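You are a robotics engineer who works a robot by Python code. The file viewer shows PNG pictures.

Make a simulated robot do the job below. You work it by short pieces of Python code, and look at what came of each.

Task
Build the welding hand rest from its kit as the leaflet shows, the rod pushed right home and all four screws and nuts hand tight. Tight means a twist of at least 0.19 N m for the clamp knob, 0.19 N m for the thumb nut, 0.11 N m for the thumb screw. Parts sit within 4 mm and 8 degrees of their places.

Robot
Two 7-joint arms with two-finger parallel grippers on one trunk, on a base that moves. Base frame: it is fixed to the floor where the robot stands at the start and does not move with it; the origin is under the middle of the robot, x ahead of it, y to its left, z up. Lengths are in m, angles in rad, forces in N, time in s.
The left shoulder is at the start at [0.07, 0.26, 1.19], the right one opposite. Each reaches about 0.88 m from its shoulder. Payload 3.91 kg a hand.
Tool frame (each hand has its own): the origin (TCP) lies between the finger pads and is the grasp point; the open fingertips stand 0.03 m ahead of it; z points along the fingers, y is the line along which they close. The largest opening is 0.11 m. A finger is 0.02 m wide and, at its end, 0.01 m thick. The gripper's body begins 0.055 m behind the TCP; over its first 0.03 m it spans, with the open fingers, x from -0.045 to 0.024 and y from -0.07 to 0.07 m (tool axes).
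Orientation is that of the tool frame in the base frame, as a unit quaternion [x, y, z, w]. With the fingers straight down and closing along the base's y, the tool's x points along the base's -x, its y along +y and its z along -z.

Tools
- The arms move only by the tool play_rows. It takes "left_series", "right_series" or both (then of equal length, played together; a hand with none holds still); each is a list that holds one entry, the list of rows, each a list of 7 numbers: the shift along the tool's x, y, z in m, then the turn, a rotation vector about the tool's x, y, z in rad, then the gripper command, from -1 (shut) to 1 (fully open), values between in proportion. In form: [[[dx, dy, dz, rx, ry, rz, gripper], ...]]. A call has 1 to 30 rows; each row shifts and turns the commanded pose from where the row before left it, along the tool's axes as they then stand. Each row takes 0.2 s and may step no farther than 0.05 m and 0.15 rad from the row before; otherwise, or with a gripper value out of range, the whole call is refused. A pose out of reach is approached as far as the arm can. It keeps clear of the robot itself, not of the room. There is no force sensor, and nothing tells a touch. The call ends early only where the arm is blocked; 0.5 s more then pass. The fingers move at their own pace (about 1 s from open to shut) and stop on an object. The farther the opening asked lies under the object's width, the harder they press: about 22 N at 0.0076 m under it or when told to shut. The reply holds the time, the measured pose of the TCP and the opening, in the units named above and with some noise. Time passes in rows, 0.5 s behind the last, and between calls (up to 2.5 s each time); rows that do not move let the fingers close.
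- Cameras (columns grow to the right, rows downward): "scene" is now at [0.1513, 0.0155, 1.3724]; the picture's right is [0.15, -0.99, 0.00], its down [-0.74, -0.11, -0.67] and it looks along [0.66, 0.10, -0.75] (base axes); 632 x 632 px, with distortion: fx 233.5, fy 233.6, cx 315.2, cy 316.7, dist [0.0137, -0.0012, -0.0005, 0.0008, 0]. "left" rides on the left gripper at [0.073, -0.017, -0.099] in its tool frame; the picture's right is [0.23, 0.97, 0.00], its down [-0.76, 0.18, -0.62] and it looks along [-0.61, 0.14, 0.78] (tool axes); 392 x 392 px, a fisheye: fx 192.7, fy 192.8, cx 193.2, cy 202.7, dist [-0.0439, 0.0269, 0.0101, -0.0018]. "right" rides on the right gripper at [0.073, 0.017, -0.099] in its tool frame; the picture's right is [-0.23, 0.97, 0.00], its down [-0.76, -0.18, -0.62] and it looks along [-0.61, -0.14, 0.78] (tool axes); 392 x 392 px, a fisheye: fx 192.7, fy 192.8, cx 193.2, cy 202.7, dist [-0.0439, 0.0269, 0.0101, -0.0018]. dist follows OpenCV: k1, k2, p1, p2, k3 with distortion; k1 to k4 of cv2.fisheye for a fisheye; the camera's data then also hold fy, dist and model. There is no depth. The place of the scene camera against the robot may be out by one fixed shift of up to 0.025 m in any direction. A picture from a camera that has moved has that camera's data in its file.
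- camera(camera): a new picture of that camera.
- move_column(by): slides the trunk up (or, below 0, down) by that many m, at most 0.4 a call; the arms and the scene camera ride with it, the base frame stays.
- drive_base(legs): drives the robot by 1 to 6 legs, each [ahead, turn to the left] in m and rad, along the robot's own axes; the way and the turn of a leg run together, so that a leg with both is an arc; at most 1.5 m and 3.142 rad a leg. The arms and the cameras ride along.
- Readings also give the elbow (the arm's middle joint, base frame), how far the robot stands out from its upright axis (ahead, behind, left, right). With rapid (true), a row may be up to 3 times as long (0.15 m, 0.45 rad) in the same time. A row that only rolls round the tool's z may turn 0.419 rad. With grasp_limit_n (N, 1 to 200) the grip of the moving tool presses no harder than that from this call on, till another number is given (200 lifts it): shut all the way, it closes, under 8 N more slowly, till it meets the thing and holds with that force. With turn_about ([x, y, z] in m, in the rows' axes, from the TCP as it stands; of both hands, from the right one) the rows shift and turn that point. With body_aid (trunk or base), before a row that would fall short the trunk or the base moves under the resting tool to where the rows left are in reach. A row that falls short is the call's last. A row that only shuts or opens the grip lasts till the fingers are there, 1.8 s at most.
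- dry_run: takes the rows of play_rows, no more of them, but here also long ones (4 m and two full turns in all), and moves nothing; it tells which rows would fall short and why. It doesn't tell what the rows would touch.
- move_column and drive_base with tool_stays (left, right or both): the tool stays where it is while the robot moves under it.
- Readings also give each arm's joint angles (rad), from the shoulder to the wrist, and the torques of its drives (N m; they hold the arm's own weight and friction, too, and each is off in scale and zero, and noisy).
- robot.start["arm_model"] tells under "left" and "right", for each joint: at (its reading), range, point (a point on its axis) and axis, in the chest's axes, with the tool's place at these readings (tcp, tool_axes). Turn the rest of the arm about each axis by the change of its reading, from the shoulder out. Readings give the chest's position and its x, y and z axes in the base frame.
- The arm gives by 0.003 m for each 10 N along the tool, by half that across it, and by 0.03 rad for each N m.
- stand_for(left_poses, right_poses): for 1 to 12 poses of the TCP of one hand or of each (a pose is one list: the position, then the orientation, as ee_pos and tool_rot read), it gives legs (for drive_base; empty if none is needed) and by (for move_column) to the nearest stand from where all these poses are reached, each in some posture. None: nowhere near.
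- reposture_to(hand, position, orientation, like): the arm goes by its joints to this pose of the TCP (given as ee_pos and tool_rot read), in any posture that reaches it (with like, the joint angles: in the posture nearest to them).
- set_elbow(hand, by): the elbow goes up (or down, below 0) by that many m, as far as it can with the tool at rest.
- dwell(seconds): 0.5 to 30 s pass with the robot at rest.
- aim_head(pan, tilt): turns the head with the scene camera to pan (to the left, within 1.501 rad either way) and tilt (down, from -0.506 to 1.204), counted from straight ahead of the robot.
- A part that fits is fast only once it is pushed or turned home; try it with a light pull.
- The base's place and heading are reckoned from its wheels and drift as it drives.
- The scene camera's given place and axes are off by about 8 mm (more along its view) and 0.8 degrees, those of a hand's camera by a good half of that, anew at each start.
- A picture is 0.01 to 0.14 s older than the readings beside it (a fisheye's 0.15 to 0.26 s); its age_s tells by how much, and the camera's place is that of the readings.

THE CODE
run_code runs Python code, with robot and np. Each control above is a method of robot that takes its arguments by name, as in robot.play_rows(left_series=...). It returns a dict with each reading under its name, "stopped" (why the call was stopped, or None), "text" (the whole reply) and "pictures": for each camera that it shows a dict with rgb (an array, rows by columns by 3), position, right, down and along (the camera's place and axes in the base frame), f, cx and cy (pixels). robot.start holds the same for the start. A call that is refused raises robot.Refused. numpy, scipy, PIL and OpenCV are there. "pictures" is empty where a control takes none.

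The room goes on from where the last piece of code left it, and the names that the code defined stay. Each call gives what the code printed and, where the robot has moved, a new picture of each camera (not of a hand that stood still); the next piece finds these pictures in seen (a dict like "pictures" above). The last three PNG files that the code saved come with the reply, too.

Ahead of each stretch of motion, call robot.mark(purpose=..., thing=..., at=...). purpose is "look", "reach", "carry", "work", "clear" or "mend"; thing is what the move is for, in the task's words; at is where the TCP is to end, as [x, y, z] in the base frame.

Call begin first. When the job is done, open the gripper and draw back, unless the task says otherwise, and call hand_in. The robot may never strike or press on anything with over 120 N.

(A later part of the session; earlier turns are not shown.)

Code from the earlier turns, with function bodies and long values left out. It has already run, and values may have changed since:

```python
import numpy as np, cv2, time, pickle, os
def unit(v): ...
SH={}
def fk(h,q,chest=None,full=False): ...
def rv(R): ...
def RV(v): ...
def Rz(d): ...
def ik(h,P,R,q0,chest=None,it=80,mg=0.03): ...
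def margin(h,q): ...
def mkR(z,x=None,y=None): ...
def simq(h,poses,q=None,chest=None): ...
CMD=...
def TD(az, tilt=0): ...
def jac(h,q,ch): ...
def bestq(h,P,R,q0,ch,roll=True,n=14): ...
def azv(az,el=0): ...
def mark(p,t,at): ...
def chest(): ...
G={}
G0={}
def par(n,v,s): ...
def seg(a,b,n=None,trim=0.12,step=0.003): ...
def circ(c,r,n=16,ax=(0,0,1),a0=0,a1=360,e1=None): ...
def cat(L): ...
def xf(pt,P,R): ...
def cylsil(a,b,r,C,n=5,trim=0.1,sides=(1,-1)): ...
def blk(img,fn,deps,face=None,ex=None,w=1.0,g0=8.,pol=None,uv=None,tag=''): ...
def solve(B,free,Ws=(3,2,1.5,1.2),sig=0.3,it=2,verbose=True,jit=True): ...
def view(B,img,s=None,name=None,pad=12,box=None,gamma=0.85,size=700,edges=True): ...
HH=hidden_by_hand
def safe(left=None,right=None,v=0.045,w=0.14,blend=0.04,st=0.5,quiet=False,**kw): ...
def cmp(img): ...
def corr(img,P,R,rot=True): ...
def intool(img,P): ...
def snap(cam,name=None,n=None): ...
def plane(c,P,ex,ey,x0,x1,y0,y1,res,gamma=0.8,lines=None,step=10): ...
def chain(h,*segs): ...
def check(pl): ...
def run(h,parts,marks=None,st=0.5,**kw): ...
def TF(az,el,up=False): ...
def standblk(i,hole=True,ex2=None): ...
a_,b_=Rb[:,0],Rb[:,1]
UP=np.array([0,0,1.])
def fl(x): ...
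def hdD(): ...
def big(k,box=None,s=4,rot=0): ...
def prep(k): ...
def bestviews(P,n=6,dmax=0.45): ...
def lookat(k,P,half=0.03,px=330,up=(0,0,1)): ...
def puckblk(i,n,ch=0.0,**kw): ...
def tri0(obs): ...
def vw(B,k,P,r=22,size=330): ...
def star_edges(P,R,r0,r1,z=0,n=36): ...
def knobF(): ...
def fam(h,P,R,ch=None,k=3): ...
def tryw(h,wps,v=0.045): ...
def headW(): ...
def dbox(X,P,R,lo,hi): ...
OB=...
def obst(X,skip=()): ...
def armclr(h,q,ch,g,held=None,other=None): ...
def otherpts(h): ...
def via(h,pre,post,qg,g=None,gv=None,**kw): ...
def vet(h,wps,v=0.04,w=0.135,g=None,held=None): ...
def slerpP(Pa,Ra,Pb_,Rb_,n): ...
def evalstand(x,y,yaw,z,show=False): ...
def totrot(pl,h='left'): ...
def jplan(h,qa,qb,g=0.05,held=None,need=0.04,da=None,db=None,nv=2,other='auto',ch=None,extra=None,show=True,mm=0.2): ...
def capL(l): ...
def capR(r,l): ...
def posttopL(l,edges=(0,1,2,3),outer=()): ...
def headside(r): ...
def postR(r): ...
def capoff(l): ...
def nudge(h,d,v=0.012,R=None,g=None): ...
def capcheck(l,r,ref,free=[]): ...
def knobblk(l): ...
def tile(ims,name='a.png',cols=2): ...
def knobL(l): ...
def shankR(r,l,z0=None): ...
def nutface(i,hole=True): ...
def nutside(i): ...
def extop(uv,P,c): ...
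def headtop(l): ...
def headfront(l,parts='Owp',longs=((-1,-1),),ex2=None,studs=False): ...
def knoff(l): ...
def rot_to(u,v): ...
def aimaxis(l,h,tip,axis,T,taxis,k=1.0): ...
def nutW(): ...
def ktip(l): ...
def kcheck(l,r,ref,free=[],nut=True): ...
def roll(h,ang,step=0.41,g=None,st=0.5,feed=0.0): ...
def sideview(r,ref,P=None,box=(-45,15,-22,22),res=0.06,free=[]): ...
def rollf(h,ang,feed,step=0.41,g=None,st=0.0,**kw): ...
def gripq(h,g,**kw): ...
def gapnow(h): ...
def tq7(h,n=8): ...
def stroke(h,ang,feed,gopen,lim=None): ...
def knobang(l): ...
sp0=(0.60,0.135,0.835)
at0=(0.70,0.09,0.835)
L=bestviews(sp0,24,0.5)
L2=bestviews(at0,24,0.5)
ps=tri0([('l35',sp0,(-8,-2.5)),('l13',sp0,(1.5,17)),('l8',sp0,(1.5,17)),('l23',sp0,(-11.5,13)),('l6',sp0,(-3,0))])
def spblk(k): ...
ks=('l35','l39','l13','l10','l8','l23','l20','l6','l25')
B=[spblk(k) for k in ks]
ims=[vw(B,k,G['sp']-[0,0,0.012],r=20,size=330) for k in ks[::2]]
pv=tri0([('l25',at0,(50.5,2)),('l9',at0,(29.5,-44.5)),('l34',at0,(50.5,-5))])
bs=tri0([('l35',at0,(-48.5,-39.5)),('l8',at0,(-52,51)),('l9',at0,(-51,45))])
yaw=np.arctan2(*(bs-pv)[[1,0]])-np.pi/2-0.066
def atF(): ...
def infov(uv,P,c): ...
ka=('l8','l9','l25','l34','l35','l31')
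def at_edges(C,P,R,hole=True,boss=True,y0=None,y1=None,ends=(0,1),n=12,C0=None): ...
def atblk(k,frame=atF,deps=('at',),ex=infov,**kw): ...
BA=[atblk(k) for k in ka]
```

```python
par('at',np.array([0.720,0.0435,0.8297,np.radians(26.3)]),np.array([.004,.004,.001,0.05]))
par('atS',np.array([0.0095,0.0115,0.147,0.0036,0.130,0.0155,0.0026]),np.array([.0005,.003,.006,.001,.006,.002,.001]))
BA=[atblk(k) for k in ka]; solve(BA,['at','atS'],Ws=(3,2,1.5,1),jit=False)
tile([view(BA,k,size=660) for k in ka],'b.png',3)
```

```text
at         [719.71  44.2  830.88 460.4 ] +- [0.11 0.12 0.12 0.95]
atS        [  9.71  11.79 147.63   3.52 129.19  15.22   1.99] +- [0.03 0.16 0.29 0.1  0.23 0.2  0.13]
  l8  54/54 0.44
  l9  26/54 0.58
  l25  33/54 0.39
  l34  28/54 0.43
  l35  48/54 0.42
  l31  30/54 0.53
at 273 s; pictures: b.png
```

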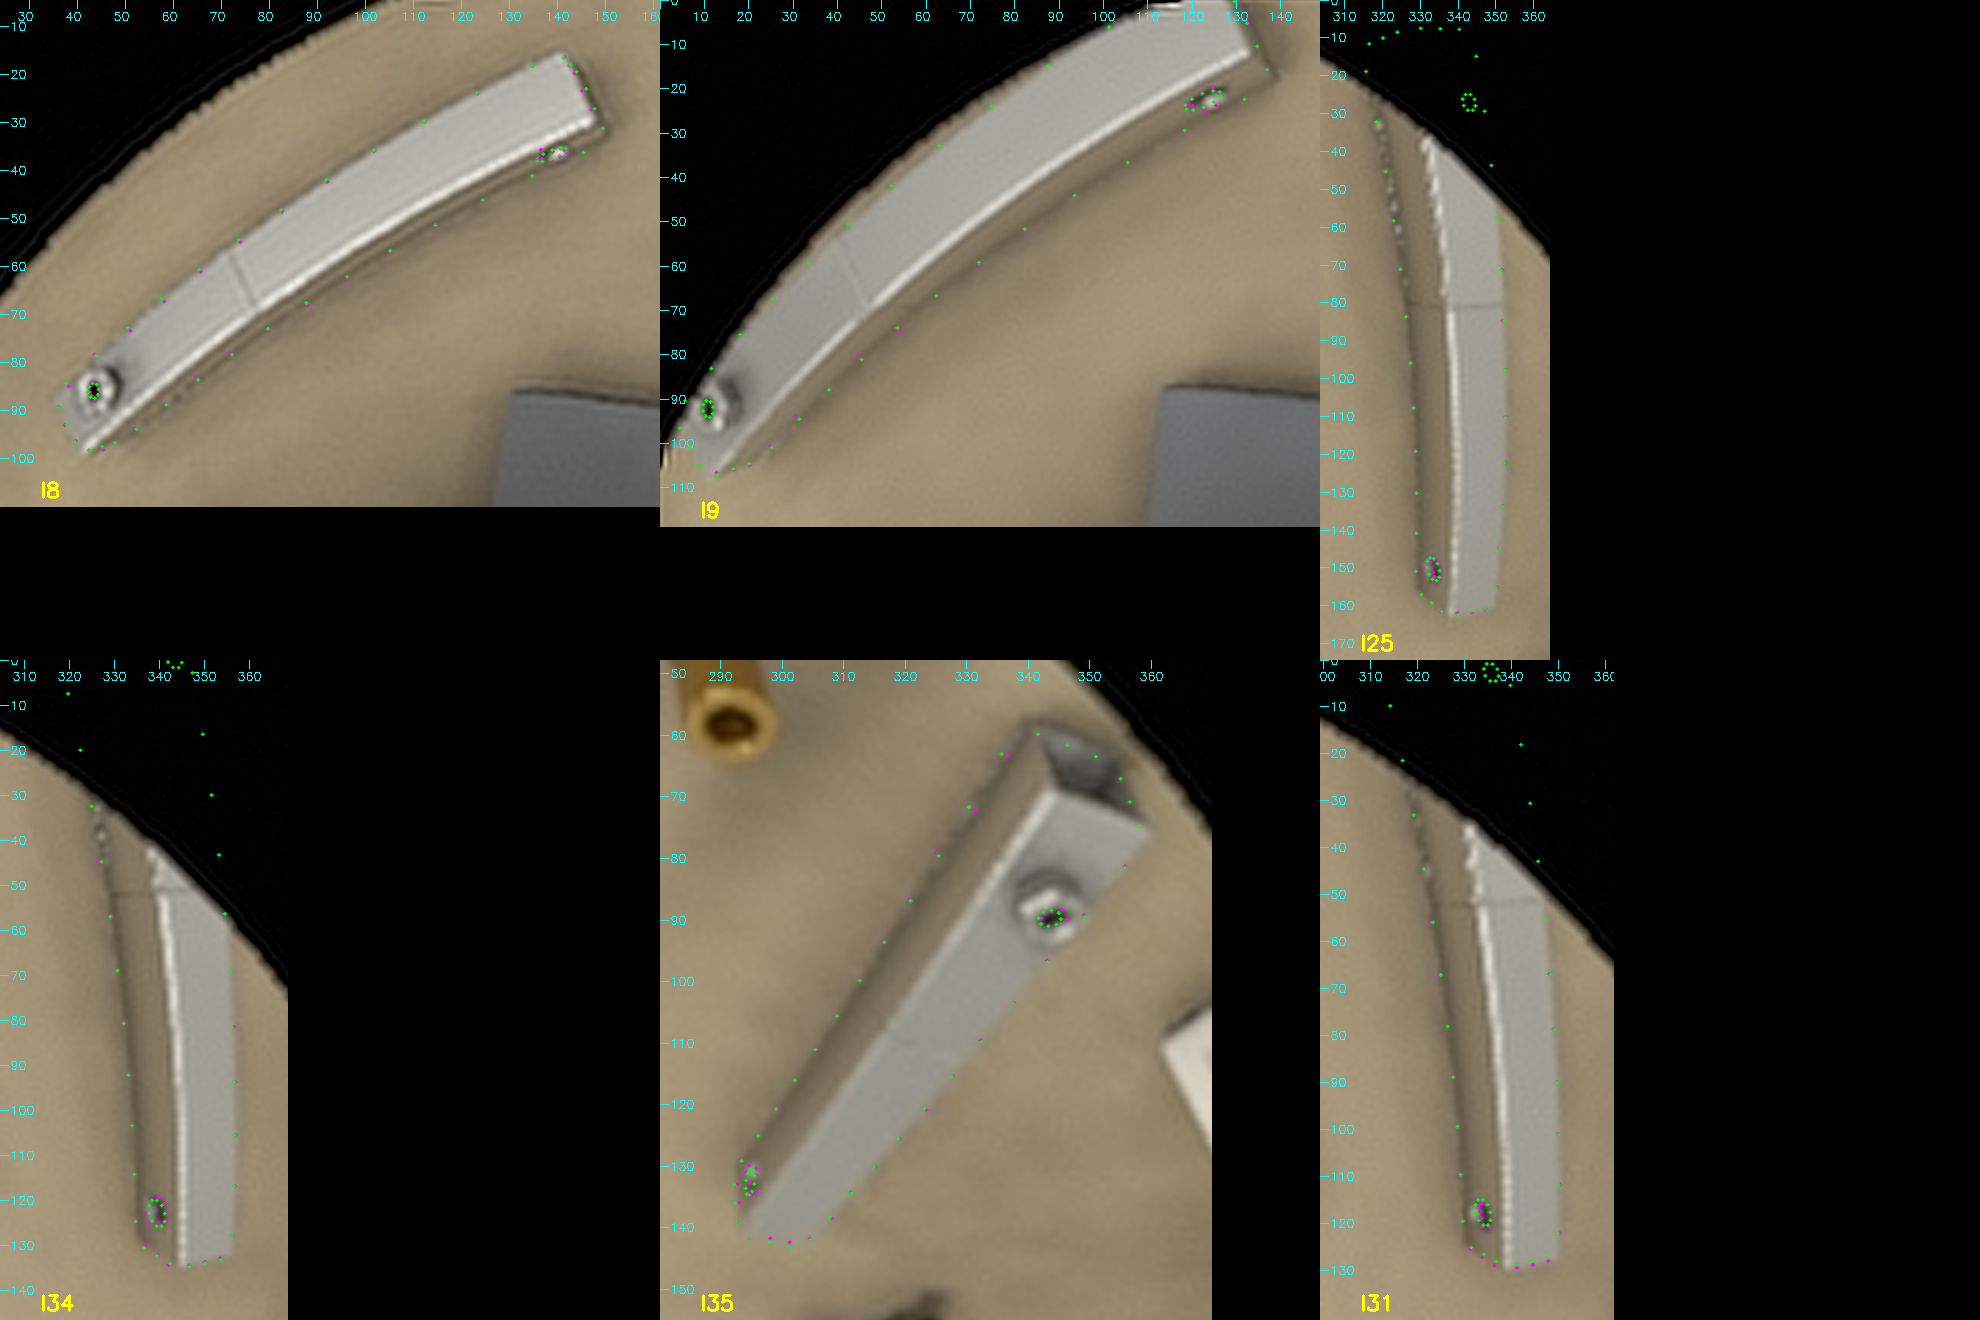

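```python
ch=chest()
def famtrace(h,P,R,q0,ch=None,n=30,ds=0.12):
    ch=ch or chest(); q=ik(h,P,R,np.array(q0,float),ch)[0]; out=[q]
    for s in(1,-1):
        x=q.copy(); prev=None; L=[]
        for i in range(n):
            J=jac(h,x,ch); J=J[0] if isinstance(J,tuple) else J; v=np.linalg.svd(J)[2][-1]
            v=v*s if prev is None else v*np.sign(v@prev); prev=v
            x2,e=ik(h,P,R,x+ds*v,ch,mg=-0.5)
            if e>1e-3 or margin(h,x2)[:6].min()<-0.02: break
            x=x2; L.append(x)
        out=out+L if s==1 else L[::-1]+out
    for x in out[::3]: print('  ',np.round(x,2),'m %.2f'%margin(h,x)[:6].min(),'elbow',np.round(fk(h,x,ch,True)[2][3],2))
for nm,P,q0 in [('spacer',(0.596,0.148,0.87),[0.3,0.1,-0.3,1.6,0.7,-1.4,0]),('washB',(0.451,0.21,0.875),[-0.2,0.04,0.0,2.0,0.7,-1.7,0]),('cheek',(0.59,0.33,0.86),[0.3,0.1,0,1.6,0.3,-1.4,0])]:
    print(nm); famtrace('left',np.array(P),TD(174),q0)
```

```text
spacer
   [ 0.38  0.11  0.01  1.2   1.48 -1.67 -1.19] m -0.02 elbow [0.34 0.17 1.08]
   [ 0.32  0.12  0.01  1.28  1.25 -1.69 -0.94] m 0.22 elbow [0.33 0.18 1.07]
   [ 0.28  0.12  0.05  1.35  0.98 -1.69 -0.71] m 0.32 elbow [0.31 0.19 1.07]
   [ 0.24  0.1   0.11  1.41  0.71 -1.68 -0.5 ] m 0.32 elbow [0.3  0.19 1.06]
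   [ 0.22  0.09  0.19  1.44  0.43 -1.68 -0.29] m 0.33 elbow [0.29 0.19 1.06]
   [ 0.21  0.07  0.27  1.46  0.15 -1.68 -0.08] m 0.33 elbow [0.29 0.19 1.06]
   [ 0.21  0.06  0.35  1.46 -0.13 -1.68  0.12] m 0.33 elbow [0.29 0.19 1.06]
   [ 0.23  0.06  0.43  1.44 -0.42 -1.68  0.33] m 0.33 elbow [0.29 0.19 1.06]
   [ 0.25  0.06  0.5   1.41 -0.7  -1.68  0.54] m 0.32 elbow [0.3  0.18 1.06]
   [ 0.29  0.07  0.56  1.36 -0.97 -1.69  0.76] m 0.32 elbow [0.31 0.18 1.07]
   [ 0.33  0.09  0.59  1.29 -1.23 -1.69  0.99] m 0.23 elbow [0.33 0.19 1.07]
   [ 0.37  0.13  0.58  1.2  -1.47 -1.67  1.23] m -0.01 elbow [0.35 0.19 1.08]
washB
   [-0.11  0.36 -0.26  1.82  1.44 -1.88 -0.77] m 0.03 elbow [0.22 0.32 1.06]
   [-0.16  0.25 -0.1   1.86  1.17 -1.83 -0.67] m 0.18 elbow [0.19 0.3  1.05]
   [-0.18  0.16  0.05  1.89  0.88 -1.79 -0.54] m 0.22 elbow [0.17 0.28 1.05]
   [-0.19  0.07  0.19  1.9   0.59 -1.76 -0.41] m 0.24 elbow [0.15 0.25 1.04]
   [-0.18 -0.01  0.32  1.92  0.3  -1.75 -0.27] m 0.26 elbow [0.14 0.23 1.04]
   [-0.16 -0.08  0.46  1.92  0.01 -1.75 -0.13] m 0.26 elbow [0.14 0.2  1.04]
   [-0.11 -0.14  0.6   1.92 -0.28 -1.75  0.01] m 0.26 elbow [0.14 0.18 1.04]
   [-0.06 -0.19  0.75  1.91 -0.57 -1.76  0.15] m 0.21 elbow [0.15 0.16 1.04]
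   [ 0.02 -0.24  0.9   1.89 -0.85 -1.78  0.28] m 0.16 elbow [0.17 0.13 1.05]
   [ 0.11 -0.27  1.06  1.86 -1.13 -1.82  0.4 ] m 0.13 elbow [0.19 0.11 1.05]
   [ 0.21 -0.29  1.23  1.83 -1.4  -1.87  0.51] m 0.07 elbow [0.22 0.09 1.06]
cheek
   [ 0.48  0.16  0.76  1.1   1.48 -1.35 -1.89] m -0.02 elbow [0.38 0.2  1.1 ]
   [ 0.38  0.2   0.59  1.14  1.39 -1.51 -1.66] m 0.08 elbow [0.36 0.22 1.09]
   [ 0.3   0.21  0.53  1.21  1.19 -1.59 -1.41] m 0.27 elbow [0.34 0.23 1.08]
   [ 0.25  0.2   0.53  1.28  0.95 -1.62 -1.16] m 0.39 elbow [0.32 0.24 1.07]
   [ 0.21  0.19  0.57  1.34  0.68 -1.63 -0.93] m 0.37 elbow [0.31 0.24 1.07]
   [ 0.19  0.18  0.63  1.37  0.41 -1.64 -0.71] m 0.37 elbow [0.3  0.24 1.06]
   [ 0.18  0.17  0.7   1.39  0.13 -1.64 -0.5 ] m 0.37 elbow [0.29 0.24 1.06]
   [ 0.18  0.17  0.77  1.39 -0.15 -1.64 -0.28] m 0.37 elbow [0.29 0.24 1.06]
   [ 0.19  0.17  0.83  1.37 -0.43 -1.64 -0.07] m 0.37 elbow [0.3  0.24 1.06]
   [ 0.21  0.2   0.88  1.33 -0.71 -1.63  0.16] m 0.37 elbow [0.3  0.25 1.07]
   [ 0.23  0.23  0.91  1.28 -0.97 -1.62  0.39] m 0.39 elbow [0.31 0.26 1.07]
   [ 0.24  0.29  0.9   1.2  -1.21 -1.59  0.63] m 0.25 elbow [0.33 0.28 1.08]
   [ 0.24  0.36  0.81  1.13 -1.4  -1.5   0.88] m 0.06 elbow [0.34 0.3  1.09]
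at 273 s; pictures: none, as the robot has not moved
```

```python
OB['knob']=lambda X:dbox(X,*headW(),[-0.047,-0.017,0.002],[0,0.017,0.036])
OB['head']=lambda X:np.minimum(dbox(X,*headW(),[0.010,-0.014,0],[0.017,0.133,0.086]),dbox(X,*headW(),[-0.036,0.035,0.042],[0.012,0.089,0.066]))
def TL(az,lean):
    "tool down, camera toward az, wrist leaning toward the camera's side"
    l=np.radians(lean); return mkR(-(np.cos(l)*UP+np.sin(l)*azv(az)),x=np.cos(l)*azv(az)-np.sin(l)*UP)
Rs_=TL(105,20); Pg=G['sp']-[0,0,0.013]-0.030*Rs_[:,2]; print(Pg)
P0,R0,_=CMD['left']; N,ax=nutW()
pre=[(P0-ax*0.03,R0,0.042)]
post=[(Pg-0.06*Rs_[:,2],Rs_,0.032),(Pg-0.032*Rs_[:,2],Rs_,0.032)]
W=via('left',pre,post,[0.1,0.15,0.1,1.6,0.6,-1.5,-1.8],g=0.04,need=0.035)
pl=vet('left',W+[(Pg,Rs_,0.03)],w=0.145)
```

```text
[0.5937 0.158  0.861 ]
   [-0.13  0.12 -0.94  1.9   1.27 -0.   -2.95] m 0.05 clr 0.018 [ 0.463 -0.024  1.047] [ 0.99 -0.12  0.  ]
   [-0.35  0.   -0.72  2.05  1.04 -0.06 -2.75] m 0.26 clr 0.042 [ 0.436 -0.004  1.039] [ 0.98 -0.1  -0.15]
   [-0.49 -0.11 -0.48  2.17  0.83 -0.19 -2.54] m 0.30 clr 0.051 [0.433 0.038 1.032] [ 0.96 -0.07 -0.27]
   [-0.5  -0.17 -0.23  2.25  0.66 -0.46 -2.33] m 0.23 clr 0.052 [0.455 0.083 1.018] [ 0.91 -0.04 -0.42]
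   [-0.37 -0.2   0.04  2.26  0.54 -0.87 -2.12] m 0.20 clr 0.046 [0.494 0.123 0.999] [ 0.79 -0.04 -0.61]
   [-0.16 -0.2   0.29  2.19  0.44 -1.28 -1.94] m 0.20 clr 0.036 [0.53  0.154 0.984] [ 0.62 -0.07 -0.78]
   [ 0.03 -0.18  0.51  2.06  0.32 -1.57 -1.82] m 0.22 clr 0.056 [0.555 0.174 0.967] [ 0.42 -0.13 -0.9 ]
   [ 0.19 -0.17  0.7   1.87  0.19 -1.72 -1.75] m 0.24 clr 0.046 [0.574 0.184 0.943] [ 0.25 -0.21 -0.94]
   [ 0.33 -0.14  0.87  1.66  0.04 -1.81 -1.71] m 0.20 clr 0.026 [0.588 0.178 0.917] [ 0.09 -0.33 -0.94]
21 rows dry run (21 rows, every 1): left hand would fall short: row 15 (row 15: the arm would meet the robot's body; short by 0.015 m and 0.122 rad; another posture of the arm reaches the last pose; with body_aid the robot looks for a place from which the rows are in reach) | end [ 0.33 -0.15  0.94  1.47 -0.24 -1.62 -1.51] min margin 0.07 clr [-0.    0.02  0.03  0.04  0.04  0.05  0.05  0.05  0.05  0.06  0.04  0.03  0.04  0.03  0.05  0.06  0.05  0.03  0.01 -0.02 -0.03]
at 273 s; pictures: scene
```

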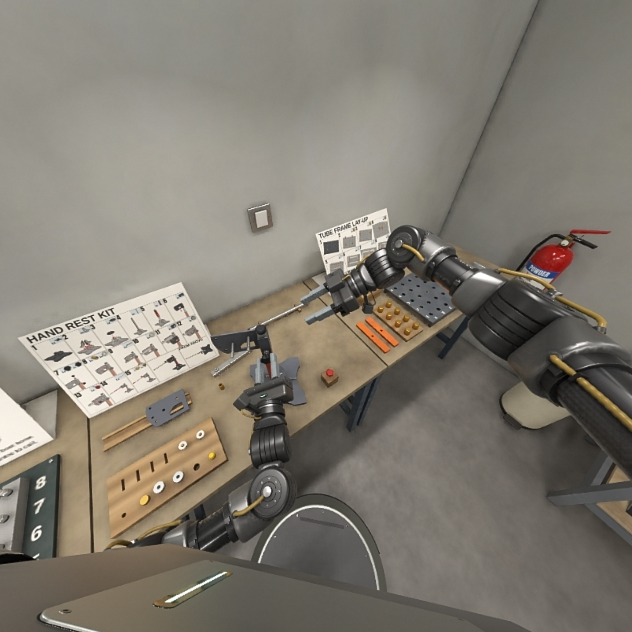

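```python
elbout=lambda qs,Ps: np.r_[3*np.maximum(0.05-qs[:,1],0),3*np.maximum(-1.55-qs[:,5],0)]
Rs_=TL(135,25); Pg=G['sp']-[0,0,0.013]-0.030*Rs_[:,2]; print(Pg)
post=[(Pg-0.06*Rs_[:,2],Rs_,0.032),(Pg-0.032*Rs_[:,2],Rs_,0.032)]
W=via('left',pre,post,[0.1,0.15,0.1,1.6,0.6,-1.5,-1.3],g=0.04,need=0.035,extra=elbout)
pl=vet('left',W+[(Pg,Rs_,0.03)],w=0.145)
```

```text
[0.5874 0.1571 0.86  ]
   [-0.13  0.12 -0.94  1.9   1.27 -0.   -2.95] m 0.05 clr 0.018 [ 0.463 -0.024  1.047] [ 0.99 -0.12  0.  ]
   [-0.23  0.16 -0.66  1.95  1.27 -0.29 -2.81] m 0.19 clr 0.053 [0.494 0.089 0.987] [ 0.95  0.11 -0.27]
   [-0.3   0.18 -0.43  1.99  1.27 -0.56 -2.67] m 0.19 clr 0.053 [0.499 0.187 0.952] [ 0.83  0.28 -0.48]
   [-0.3   0.18 -0.27  2.02  1.27 -0.81 -2.55] m 0.19 clr 0.038 [0.5   0.232 0.938] [ 0.7   0.33 -0.63]
   [-0.22  0.16 -0.19  2.02  1.27 -1.03 -2.45] m 0.20 clr 0.035 [0.516 0.22  0.937] [ 0.62  0.25 -0.74]
   [-0.1   0.12 -0.11  2.    1.26 -1.22 -2.36] m 0.21 clr 0.037 [0.543 0.191 0.946] [ 0.56  0.14 -0.82]
   [ 0.03  0.04  0.06  1.94  1.25 -1.38 -2.28] m 0.22 clr 0.049 [0.57  0.181 0.951] [ 0.49  0.03 -0.87]
   [ 0.14 -0.05  0.32  1.85  1.23 -1.53 -2.21] m 0.24 clr 0.041 [0.58  0.185 0.94 ] [ 0.39 -0.1  -0.92]
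   [ 0.26 -0.15  0.62  1.73  1.21 -1.66 -2.14] m 0.25 clr 0.023 [0.569 0.175 0.914] [ 0.3  -0.3  -0.91]
23 rows dry run (23 rows, every 1): left hand would fall short: row 22, 23 (row 22: the arm would meet the robot's body; short by 0.028 m and 0.0 rad; another posture of the arm reaches the last pose; with body_aid the robot looks for a place from which the rows are in reach) | end [ 0.53 -0.31  1.14  1.53  0.89 -1.34 -2.31] min margin 0.05 clr [-0.    0.01  0.01  0.05  0.05  0.06  0.06  0.05  0.04  0.04  0.03  0.04  0.04  0.04  0.05  0.05  0.04  0.04  0.03  0.03  0.01 -0.02 -0.03]
at 273 s; pictures: scene
```

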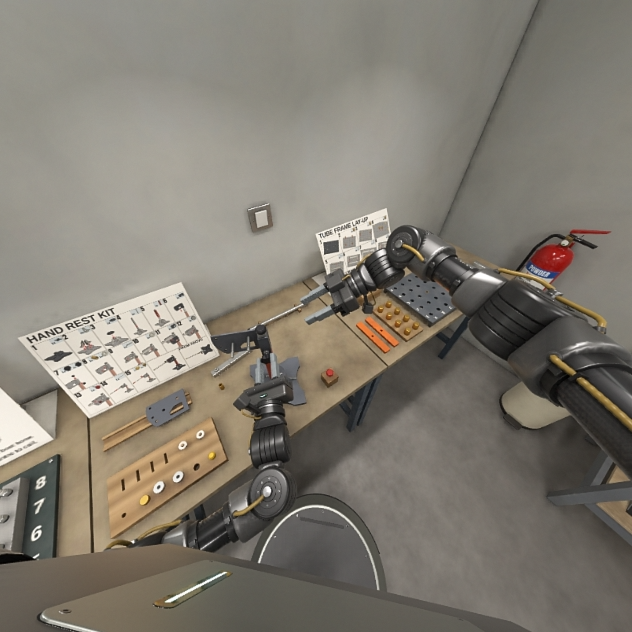

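```python
def rollposes(P0,R0,P1,ang,g,step=0.40):
    n=int(np.ceil(abs(ang)/step)); return [(P0+(P1-P0)*(k/n),R0@RV([0,0,ang*k/n]),g) for k in range(1,n+1)]
def via2(h,first,post,qg,g=0.04,gv=None,**kw):
    "first: raw poses played before the swing"
    ch=chest(); qa=simq(h,first)[-1][:7]; Pa,Ra=first[-1][:2]; qa=ik(h,Pa,Ra,qa,ch)[0]
    qb=bestq(h,post[0][0],post[0][1],np.array(qg,float),ch,roll=False)[0]
    kw.setdefault('db',unit(post[1][0]-post[0][0]) if len(post)>1 else None)
    PR=jplan(h,qa,qb,g,**kw); return [(P,R,gv,0.01) for P,R in PR[1:-1]]+list(post)
def vetp(h,parts,held=None):
    pl=sum([list(p) for p in parts],[]); ch=chest()
    try: check({h:pl}); s='dry ok'
    except Exception as e: s=str(e)[:300]
    q=simq(h,pl); m=[margin(h,x[:7]).min() for x in q]; c=[armclr(h,x[:7],ch,max(p[2],0.02),held,otherpts(h))[0] for x,p in zip(q,pl)]
    print(len(pl),'rows',s,'| end',np.round(q[-1][:7],2),'min margin %.2f'%min(m),'clr',np.round(c,2)); return s=='dry ok'
first=rollposes(P0,R0,P0-ax*0.035+b_*0.0,-2.0,0.042)
for az,lean in[(170,27)]:
    Rs_=TL(az,lean); Pg=G['sp']-[0,0,0.013]-0.030*Rs_[:,2]
    post=[(Pg-0.06*Rs_[:,2],Rs_,0.032),(Pg-0.032*Rs_[:,2],Rs_,0.032)]
    W=via2('left',first,post,[0.1,0.15,0.1,1.6,0.6,-1.3,-0.7],need=0.035,extra=elbout)
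    parts_=chain('left',('raw',first),(W,dict(v=0.04,w=0.145)))
    vetp('left',parts_+[[(Pg,Rs_,0.03)]])
```

```text
[-0.24  0.04 -0.78  1.92  1.08  0.06 -1.  ] m 0.38 clr 0.024 [ 0.458 -0.024  1.047] [ 0.99 -0.12  0.  ]
   [-0.25  0.03 -0.72  1.89  0.84 -0.09 -0.73] m 0.43 clr 0.021 [ 0.453 -0.077  1.017] [ 0.94 -0.33 -0.12]
   [-0.24  0.03 -0.64  1.86  0.59 -0.24 -0.48] m 0.43 clr 0.034 [ 0.449 -0.11   0.986] [ 0.84 -0.48 -0.24]
   [-0.22  0.07 -0.52  1.84  0.35 -0.41 -0.22] m 0.47 clr 0.023 [ 0.467 -0.106  0.958] [ 0.74 -0.56 -0.37]
   [-0.17  0.15 -0.34  1.85  0.11 -0.59  0.03] m 0.55 clr 0.003 [ 0.513 -0.062  0.942] [ 0.68 -0.54 -0.49]
   [-0.13  0.23 -0.16  1.86 -0.13 -0.77  0.28] m 0.63 clr -0.011 [0.559 0.002 0.939] [ 0.65 -0.46 -0.61]
   [-0.11  0.28 -0.02  1.88 -0.36 -0.94  0.53] m 0.64 clr 0.018 [0.58  0.061 0.936] [ 0.6  -0.34 -0.72]
   [-0.11  0.3   0.09  1.88 -0.59 -1.1   0.79] m 0.63 clr 0.027 [0.574 0.109 0.925] [ 0.53 -0.22 -0.82]
   [-0.11  0.31  0.18  1.89 -0.82 -1.25  1.05] m 0.63 clr 0.022 [0.556 0.155 0.913] [ 0.45 -0.08 -0.89]
23 rows dry ok | end [-0.01  0.58 -0.27  1.66 -0.5  -1.02  1.2 ] min margin 0.25 clr [ 0.01  0.01  0.01  0.02  0.02  0.02  0.02  0.02  0.04  0.04  0.03  0.02  0.01 -0.01  0.01 -0.    0.01  0.02  0.03  0.02  0.01 -0.   -0.03]
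at 273 s; pictures: scene
```

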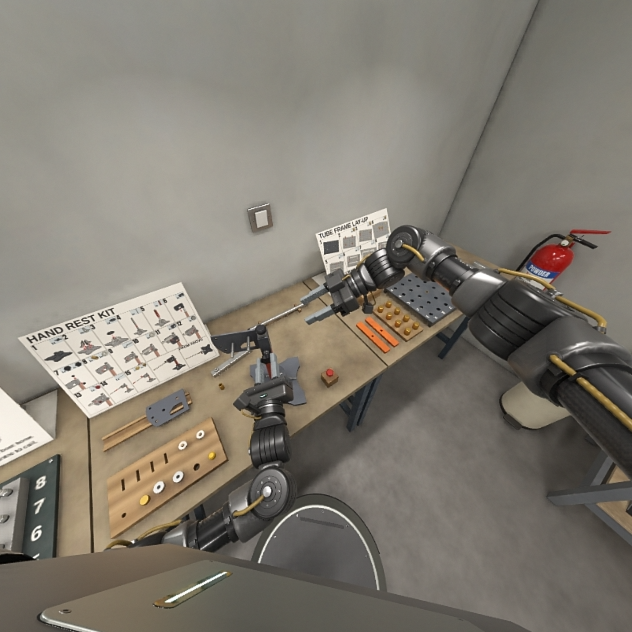

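```python
Rs_=TL(170,27); Pg=G['sp']-[0,0,0.013]-0.030*Rs_[:,2]; print(Pg)
first=rollposes(P0,R0,P0-ax*0.035+b_*0.0,-2.3,0.042)
W=[(np.array([0.455,0.10,1.0]),TF(-10,-25),0.036),(Pg-0.085*Rs_[:,2]+[0,0.008,0],TL(170,35),0.032),(Pg-0.032*Rs_[:,2],Rs_,0.032)]
parts_=chain('left',('raw',first),(W,dict(v=0.04,w=0.145)))
vetp('left',parts_+[[(Pg-0.016*Rs_[:,2],Rs_,0.03),(Pg,Rs_,0.03)]]); print(np.round(simq('left',sum(parts_,[]))[::2],2)); print(totrot(sum(parts_,[])))
```

```text
[0.583  0.1505 0.8595]
19 rows dry ok | end [-0.03  0.54 -0.22  1.66 -0.49 -1.04  1.14] min margin 0.25 clr [ 0.01  0.01  0.01  0.01  0.02  0.02  0.02  0.03  0.03  0.06  0.08  0.08  0.06  0.05  0.03  0.01 -0.   -0.02 -0.03]
[[-0.11  0.12 -0.88  1.87  1.21 -0.04 -2.55  0.  ]
 [-0.17  0.08 -0.83  1.89  1.15  0.01 -1.81  0.  ]
 [-0.23  0.05 -0.78  1.92  1.08  0.05 -1.07  0.  ]
 [-0.28  0.04 -0.74  1.96  1.05  0.02 -0.66  0.  ]
 [-0.35  0.12 -0.66  2.1   1.03 -0.2  -0.48  0.  ]
 [-0.42  0.27 -0.58  2.2   0.98 -0.49 -0.19  0.  ]
 [-0.32  0.48 -0.49  2.17  0.81 -0.93  0.14  0.  ]
 [-0.19  0.61 -0.17  1.98 -0.42 -1.13  1.15  0.  ]
 [-0.07  0.53 -0.12  1.79 -0.65 -1.12  1.23  0.  ]]
(array([0.38, 0.38, 0.38, 0.38, 0.38, 0.38, 0.07, 0.12, 0.14, 0.14, 0.14, 0.14, 0.14, 0.14, 0.14, 0.08, 0.04]), array([ 6.,  6.,  6.,  6.,  6.,  6., 13., 23., 29., 29., 30., 33., 35., 35., 37., 28., 14.]))
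at 273 s; pictures: scene
```

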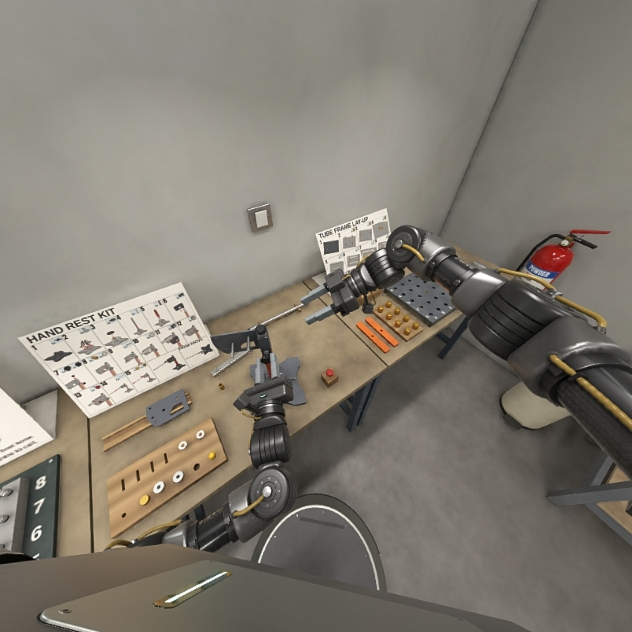

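```python
mark('clear','clamp knob',first[-1][0])
gripq('left',0.042)
run('left',parts_,{1:('reach','brass spacer',Pg)})
snap('left','l78');snap('right','r78')
B=[spblk('l78'),atblk('l78')]+fl(standblk('l78',hole=False))
solve(B,[],Ws=(3,2,1.5,1)); print(intool('l78',G['sp']-[0,0,0.013])*1000); cmp('l78')
tile([view(B,'l78',box=(20,40,330,260),size=1100),sideview('r78','r76',free=['hw'],box=(-40,20,-25,25),res=0.07)],'a.png',2)
```

```text
Traceback (most recent call last):
  File "code177", line 3, in <module>
    run('left',parts_,{1:('reach','brass spacer',Pg)})
    ~~~^^^^^^^^^^^^^^^^^^^^^^^^^^^^^^^^^^^^^^^^^^^^^^^
Refused: row 1 steps farther than a row can; nothing moved
at 273 s; pictures: scene, left
```

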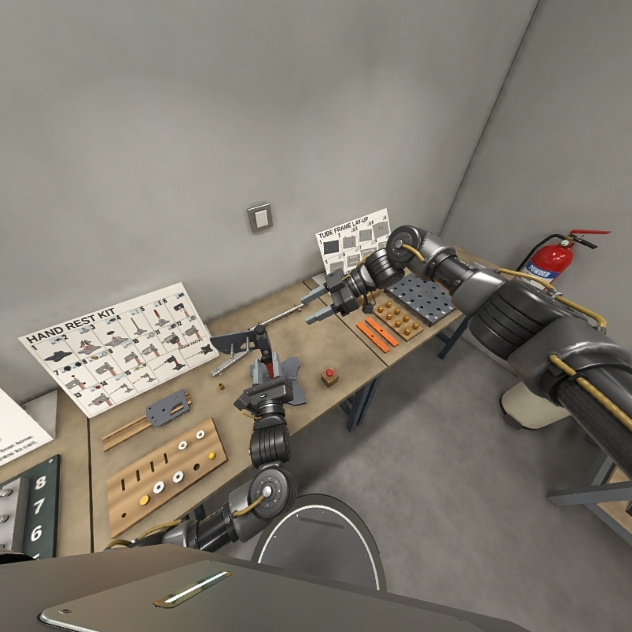

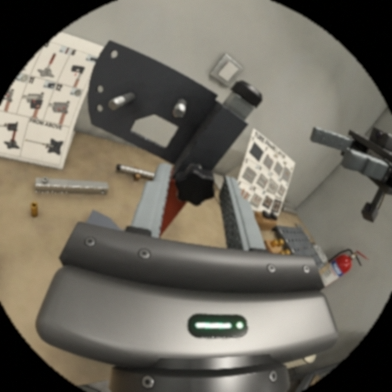

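```python
try:
    rollf('left',-2.3,-0.035,step=0.40); done=True
except robot.Refused as e: print('refused',e); done=False
if done:
    parts_=chain('left',(W,dict(v=0.04,w=0.145)))
    run('left',parts_,{0:('reach','brass spacer',Pg)})
    snap('left','l78');snap('right','r78')
    B=[spblk('l78'),atblk('l78')]+fl(standblk('l78',hole=False))
    solve(B,[],Ws=(3,2,1.5,1)); print(intool('l78',G['sp']-[0,0,0.013])*1000); cmp('l78')
    tile([view(B,'l78',box=(20,40,330,260),size=1100),sideview('r78','r76',free=['hw'],box=(-40,20,-25,25),res=0.07)],'a.png',2)
```

```text
refused row 1 steps farther than a row can; nothing moved
at 273 s; pictures: scene
```

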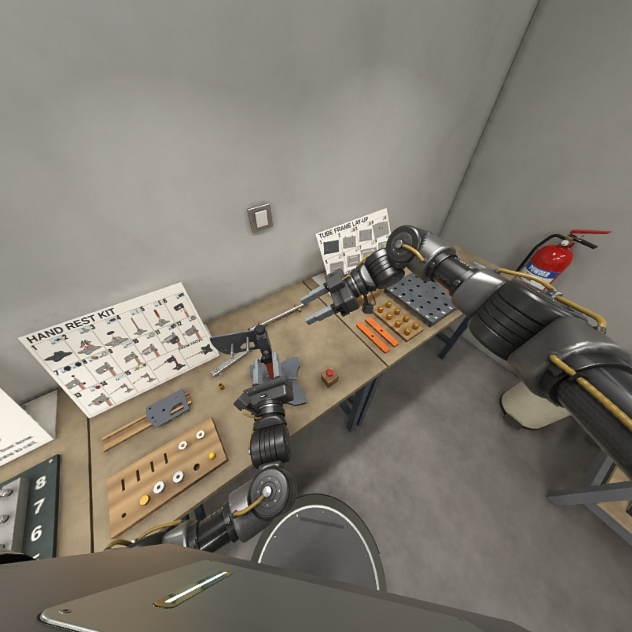

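```python
W=[(P0-ax*0.035,R0@Rz(-22),0.042),(np.array([0.452,0.035,1.03]),TF(-8,-10)@Rz(62),0.04),(np.array([0.465,0.115,0.995]),TF(-10,-30)@Rz(25),0.036),(Pg-0.075*Rs_[:,2]+[0,0.006,0],TL(170,33),0.032),(Pg-0.032*Rs_[:,2],Rs_,0.032)]
parts_=chain('left',(W,dict(v=0.04,w=0.145)))
print(np.degrees(rv((TF(-6,0)).T@R0)))
ok=vetp('left',parts_); print(np.round(simq('left',sum(parts_,[]))[::2],2)); print(totrot(sum(parts_,[])))
```

```text
[ -0.1303  -1.4115 160.3552]
24 rows dry ok | end [-0.08  0.47 -0.05  1.79 -0.64 -1.14  1.13] min margin 0.14 clr [ 0.01  0.01  0.02  0.02  0.02  0.02  0.02  0.03  0.03  0.03  0.04  0.04  0.04  0.05  0.05  0.07  0.07  0.07  0.07  0.07  0.05  0.03  0.01 -0.  ]
[[-0.09  0.13 -0.9   1.87  1.24 -0.05 -2.86  0.  ]
 [-0.15  0.11 -0.91  1.9   1.24  0.   -2.63  0.  ]
 [-0.19  0.11 -0.89  1.93  1.23 -0.01 -2.37  0.  ]
 [-0.22  0.12 -0.86  1.97  1.22 -0.04 -2.1   0.  ]
 [-0.25  0.13 -0.83  2.02  1.19 -0.09 -1.82  0.  ]
 [-0.28  0.16 -0.81  2.06  1.17 -0.13 -1.53  0.  ]
 [-0.31  0.2  -0.78  2.1   1.14 -0.2  -1.24  0.  ]
 [-0.34  0.25 -0.71  2.17  1.14 -0.38 -0.99  0.  ]
 [-0.36  0.35 -0.65  2.23  1.1  -0.59 -0.67  0.  ]
 [-0.3   0.47 -0.59  2.19  1.01 -0.88 -0.3   0.  ]
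 [-0.23  0.66 -0.44  2.08  0.3  -1.14  0.61  0.  ]
 [-0.12  0.49 -0.05  1.85 -0.6  -1.14  1.13  0.  ]]
(array([0.06, 0.12, 0.14, 0.14, 0.14, 0.14, 0.14, 0.14, 0.14, 0.14, 0.14, 0.14, 0.14, 0.14, 0.14, 0.14, 0.14, 0.14, 0.14, 0.14, 0.14, 0.14, 0.08, 0.03]), array([ 6., 11., 13.,  8.,  7.,  7.,  7.,  7.,  7.,  7.,  7.,  7., 11., 17., 18., 18., 18., 20., 26., 27., 27., 29., 28., 14.]))
at 273 s; pictures: scene
```

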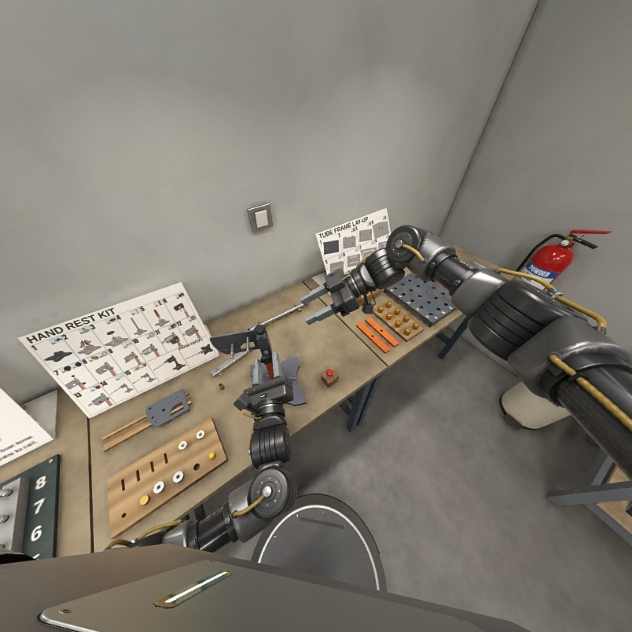

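```python
pl=parts_[0]
run('left',[pl[:4],pl[4:]],{0:('clear','clamp knob',W[0][0]),1:('reach','brass spacer',Pg)})
snap('left','l78');snap('right','r78')
B=[spblk('l78'),atblk('l78')]+fl(standblk('l78',hole=False))
solve(B,[],Ws=(3,2,1.5,1)); print(intool('l78',G['sp']-[0,0,0.013])*1000); cmp('l78')
tile([view(B,'l78',box=(20,40,330,260),size=1100),sideview('r78','r76',free=['hw'],box=(-40,20,-25,25),res=0.07)],'a.png',2)
```

```text
left P [0.5688 0.1537 0.8891] err mm [0.2 0.7 1. ] (read [ 0.9 -0.7  0.7] ) rot err deg [-0.11 -0.01  0.11] gap 0.0326 
   q [-0.09  0.43 -0.    1.78 -0.62 -1.15  1.05] tq [ 7.82  6.75  5.73  7.89  0.46  0.26 -0.02]
  l78  27/27 0.20 |  34/54 0.49 | plate 21/56 0.20 | collar 12/28 0.33
[ 0.8157  0.4351 62.5524]
l78 vs cmd: seen [ 0.4 -0.4  0.9] [-0.11  0.01  0.07] | cam [ 0.3 -0.4  0.8] [-0.09  0.01  0.09] | read [ 0.9 -0.7  0.7] [-0.1  -0.03  0.07] | fk [-0.3 -1.2  0.7] [-0.06  0.06  0.09]
hw         [ 555.73  -33.69 1026.6   -18.22   -0.62  -17.96] +- [0.32 0.71 0.37 4.96 3.64 4.97]
  r78  24/24 0.22 | plate 22/56 0.21 | collar 22/28 0.23
at 280 s; pictures: scene, left, a.png
```

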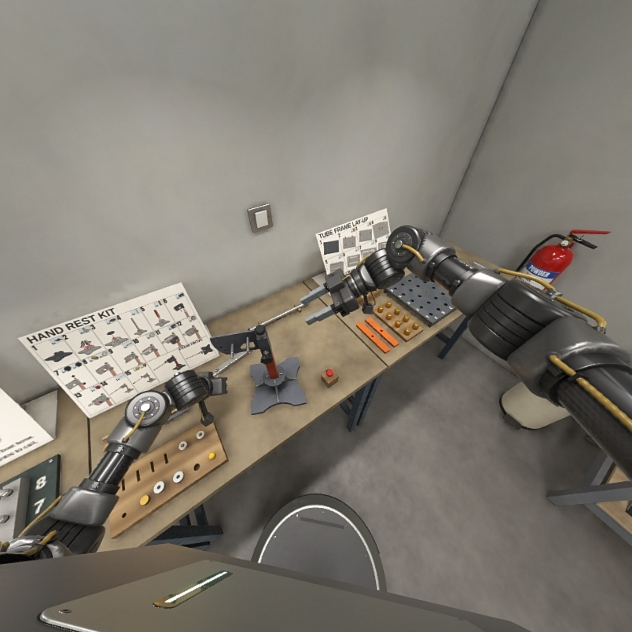

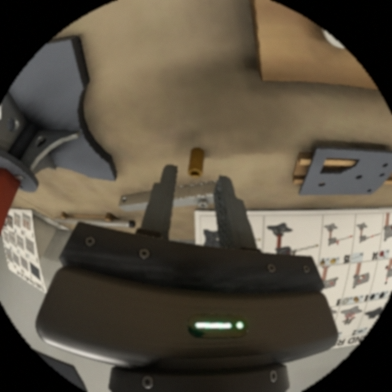

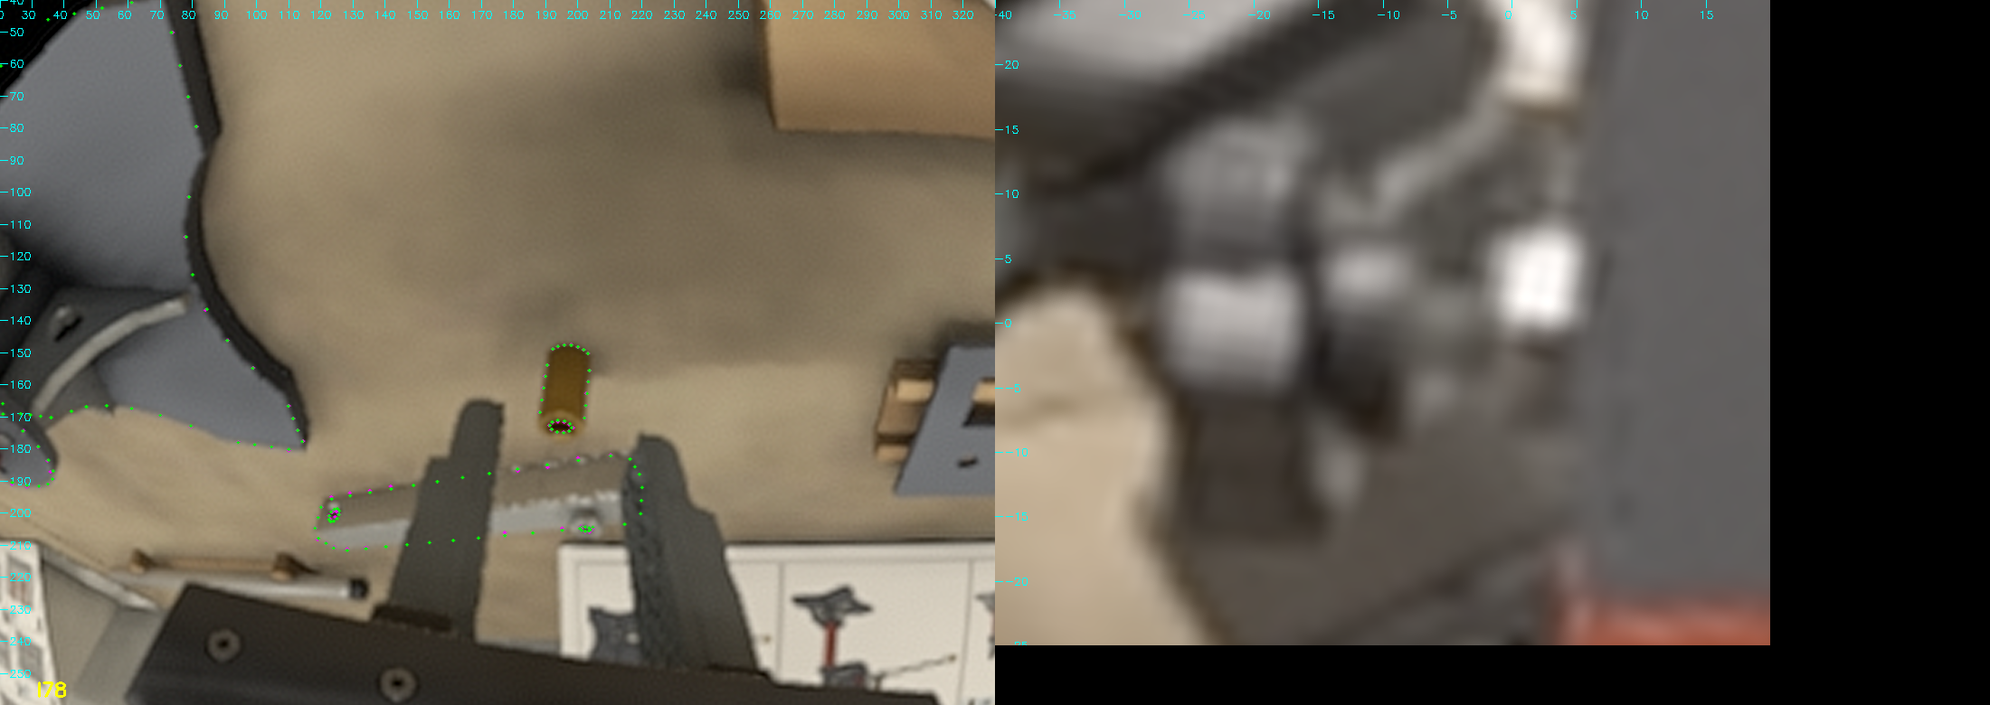

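```python
P,R=corr('l78',Pg,Rs_)[:2]
safe(left=[(P-0.014*R[:,2],R,0.028),(P,R,0.026)],v=0.014)
snap('left','l79')
B=[spblk('l79'),atblk('l79')]+fl(standblk('l79',hole=False)); G['j_l79']=G['j_l78'].copy()
solve(B,[],Ws=(3,2,1.5,1)); print(intool('l79',G['sp']-[0,0,0.013])*1000)
tile([view(B,'l79',box=(150,130,250,220),size=900)],'a.png',1)
```

```text
left P [0.5837 0.1506 0.8609] err mm [ 1.1 -0.2  2.2] (read [2.5 0.3 0.6] ) rot err deg [ 0.28 -0.03  0.22] gap 0.0261 
   q [-0.05  0.46 -0.12  1.66 -0.45 -1.07  0.98] tq [ 8.63  6.84  6.23  7.9   0.42  0.26 -0.01]
  l79  27/27 0.40 |  31/54 0.48 | plate 19/56 0.26 | collar 8/28 0.36
[ 1.941  -0.6519 29.9209]
at 282 s; pictures: scene, left, a.png
```

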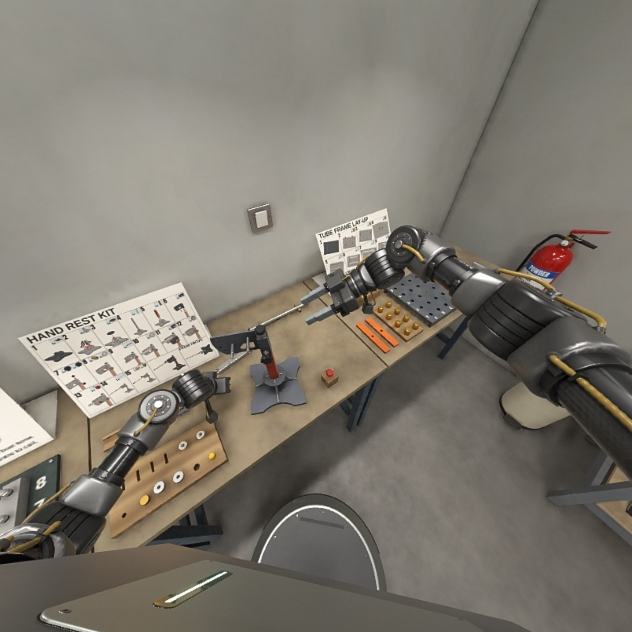

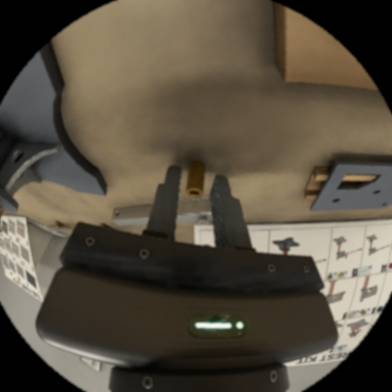

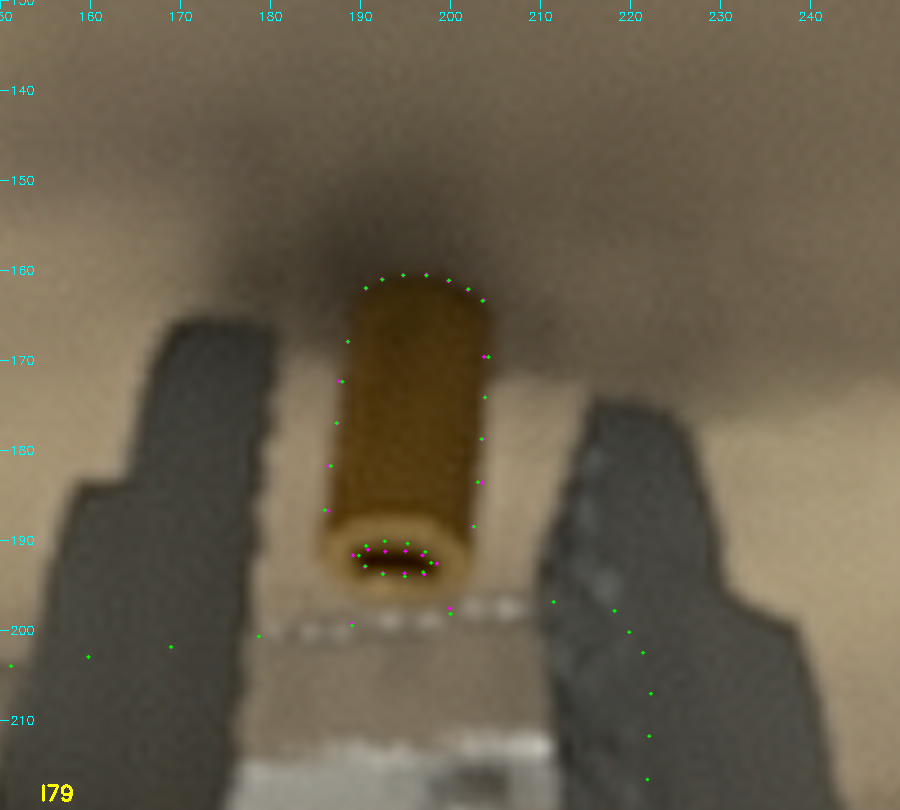

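```python
print({k:G[k] for k in('ckS','ckH','ckW','ckP','hdS','stS','hdB','hpT')})
Ph,Rh=headW()
ims=[]
for k in('l69','l77'):
    B=headfront(k,ex2=lambda uv,P,c:np.hypot(uv[:,0]-196,uv[:,1]-185)<28,longs=()); solve(B,[],Ws=(3,2,1.5,1))
    ims.append(plane(prep(k),Ph+Rh[:,0]*G['hdS'][2],-Rh[:,1],Rh[:,2],-140,20,-10,100,0.165))
tile(ims,'a.png',2)
```

```text
{'ckS': array([ 0.0239,  0.0258, -0.059 ,  0.0931]), 'ckH': array([ 0.0448, -0.0161,  0.0044,  0.0037]), 'ckW': array([-0.0099,  0.03  , -0.0221, -0.0473]), 'ckP': array([ 0.0799,  0.0144,  0.0777, -0.022 ,  0.0708, -0.0398,  0.003 ]), 'hdS': array([0.0135, 0.0804, 0.0113, 0.0393, 0.0619]), 'stS': array([-0.0348,  0.0034]), 'hdB': array([0.0032]), 'hpT': array([0.0851])}
  l69 hplate 44/63 0.39 |  10/10 0.25
  l77 hplate 49/63 0.56 |  10/10 0.53
at 282 s; pictures: a.png
```

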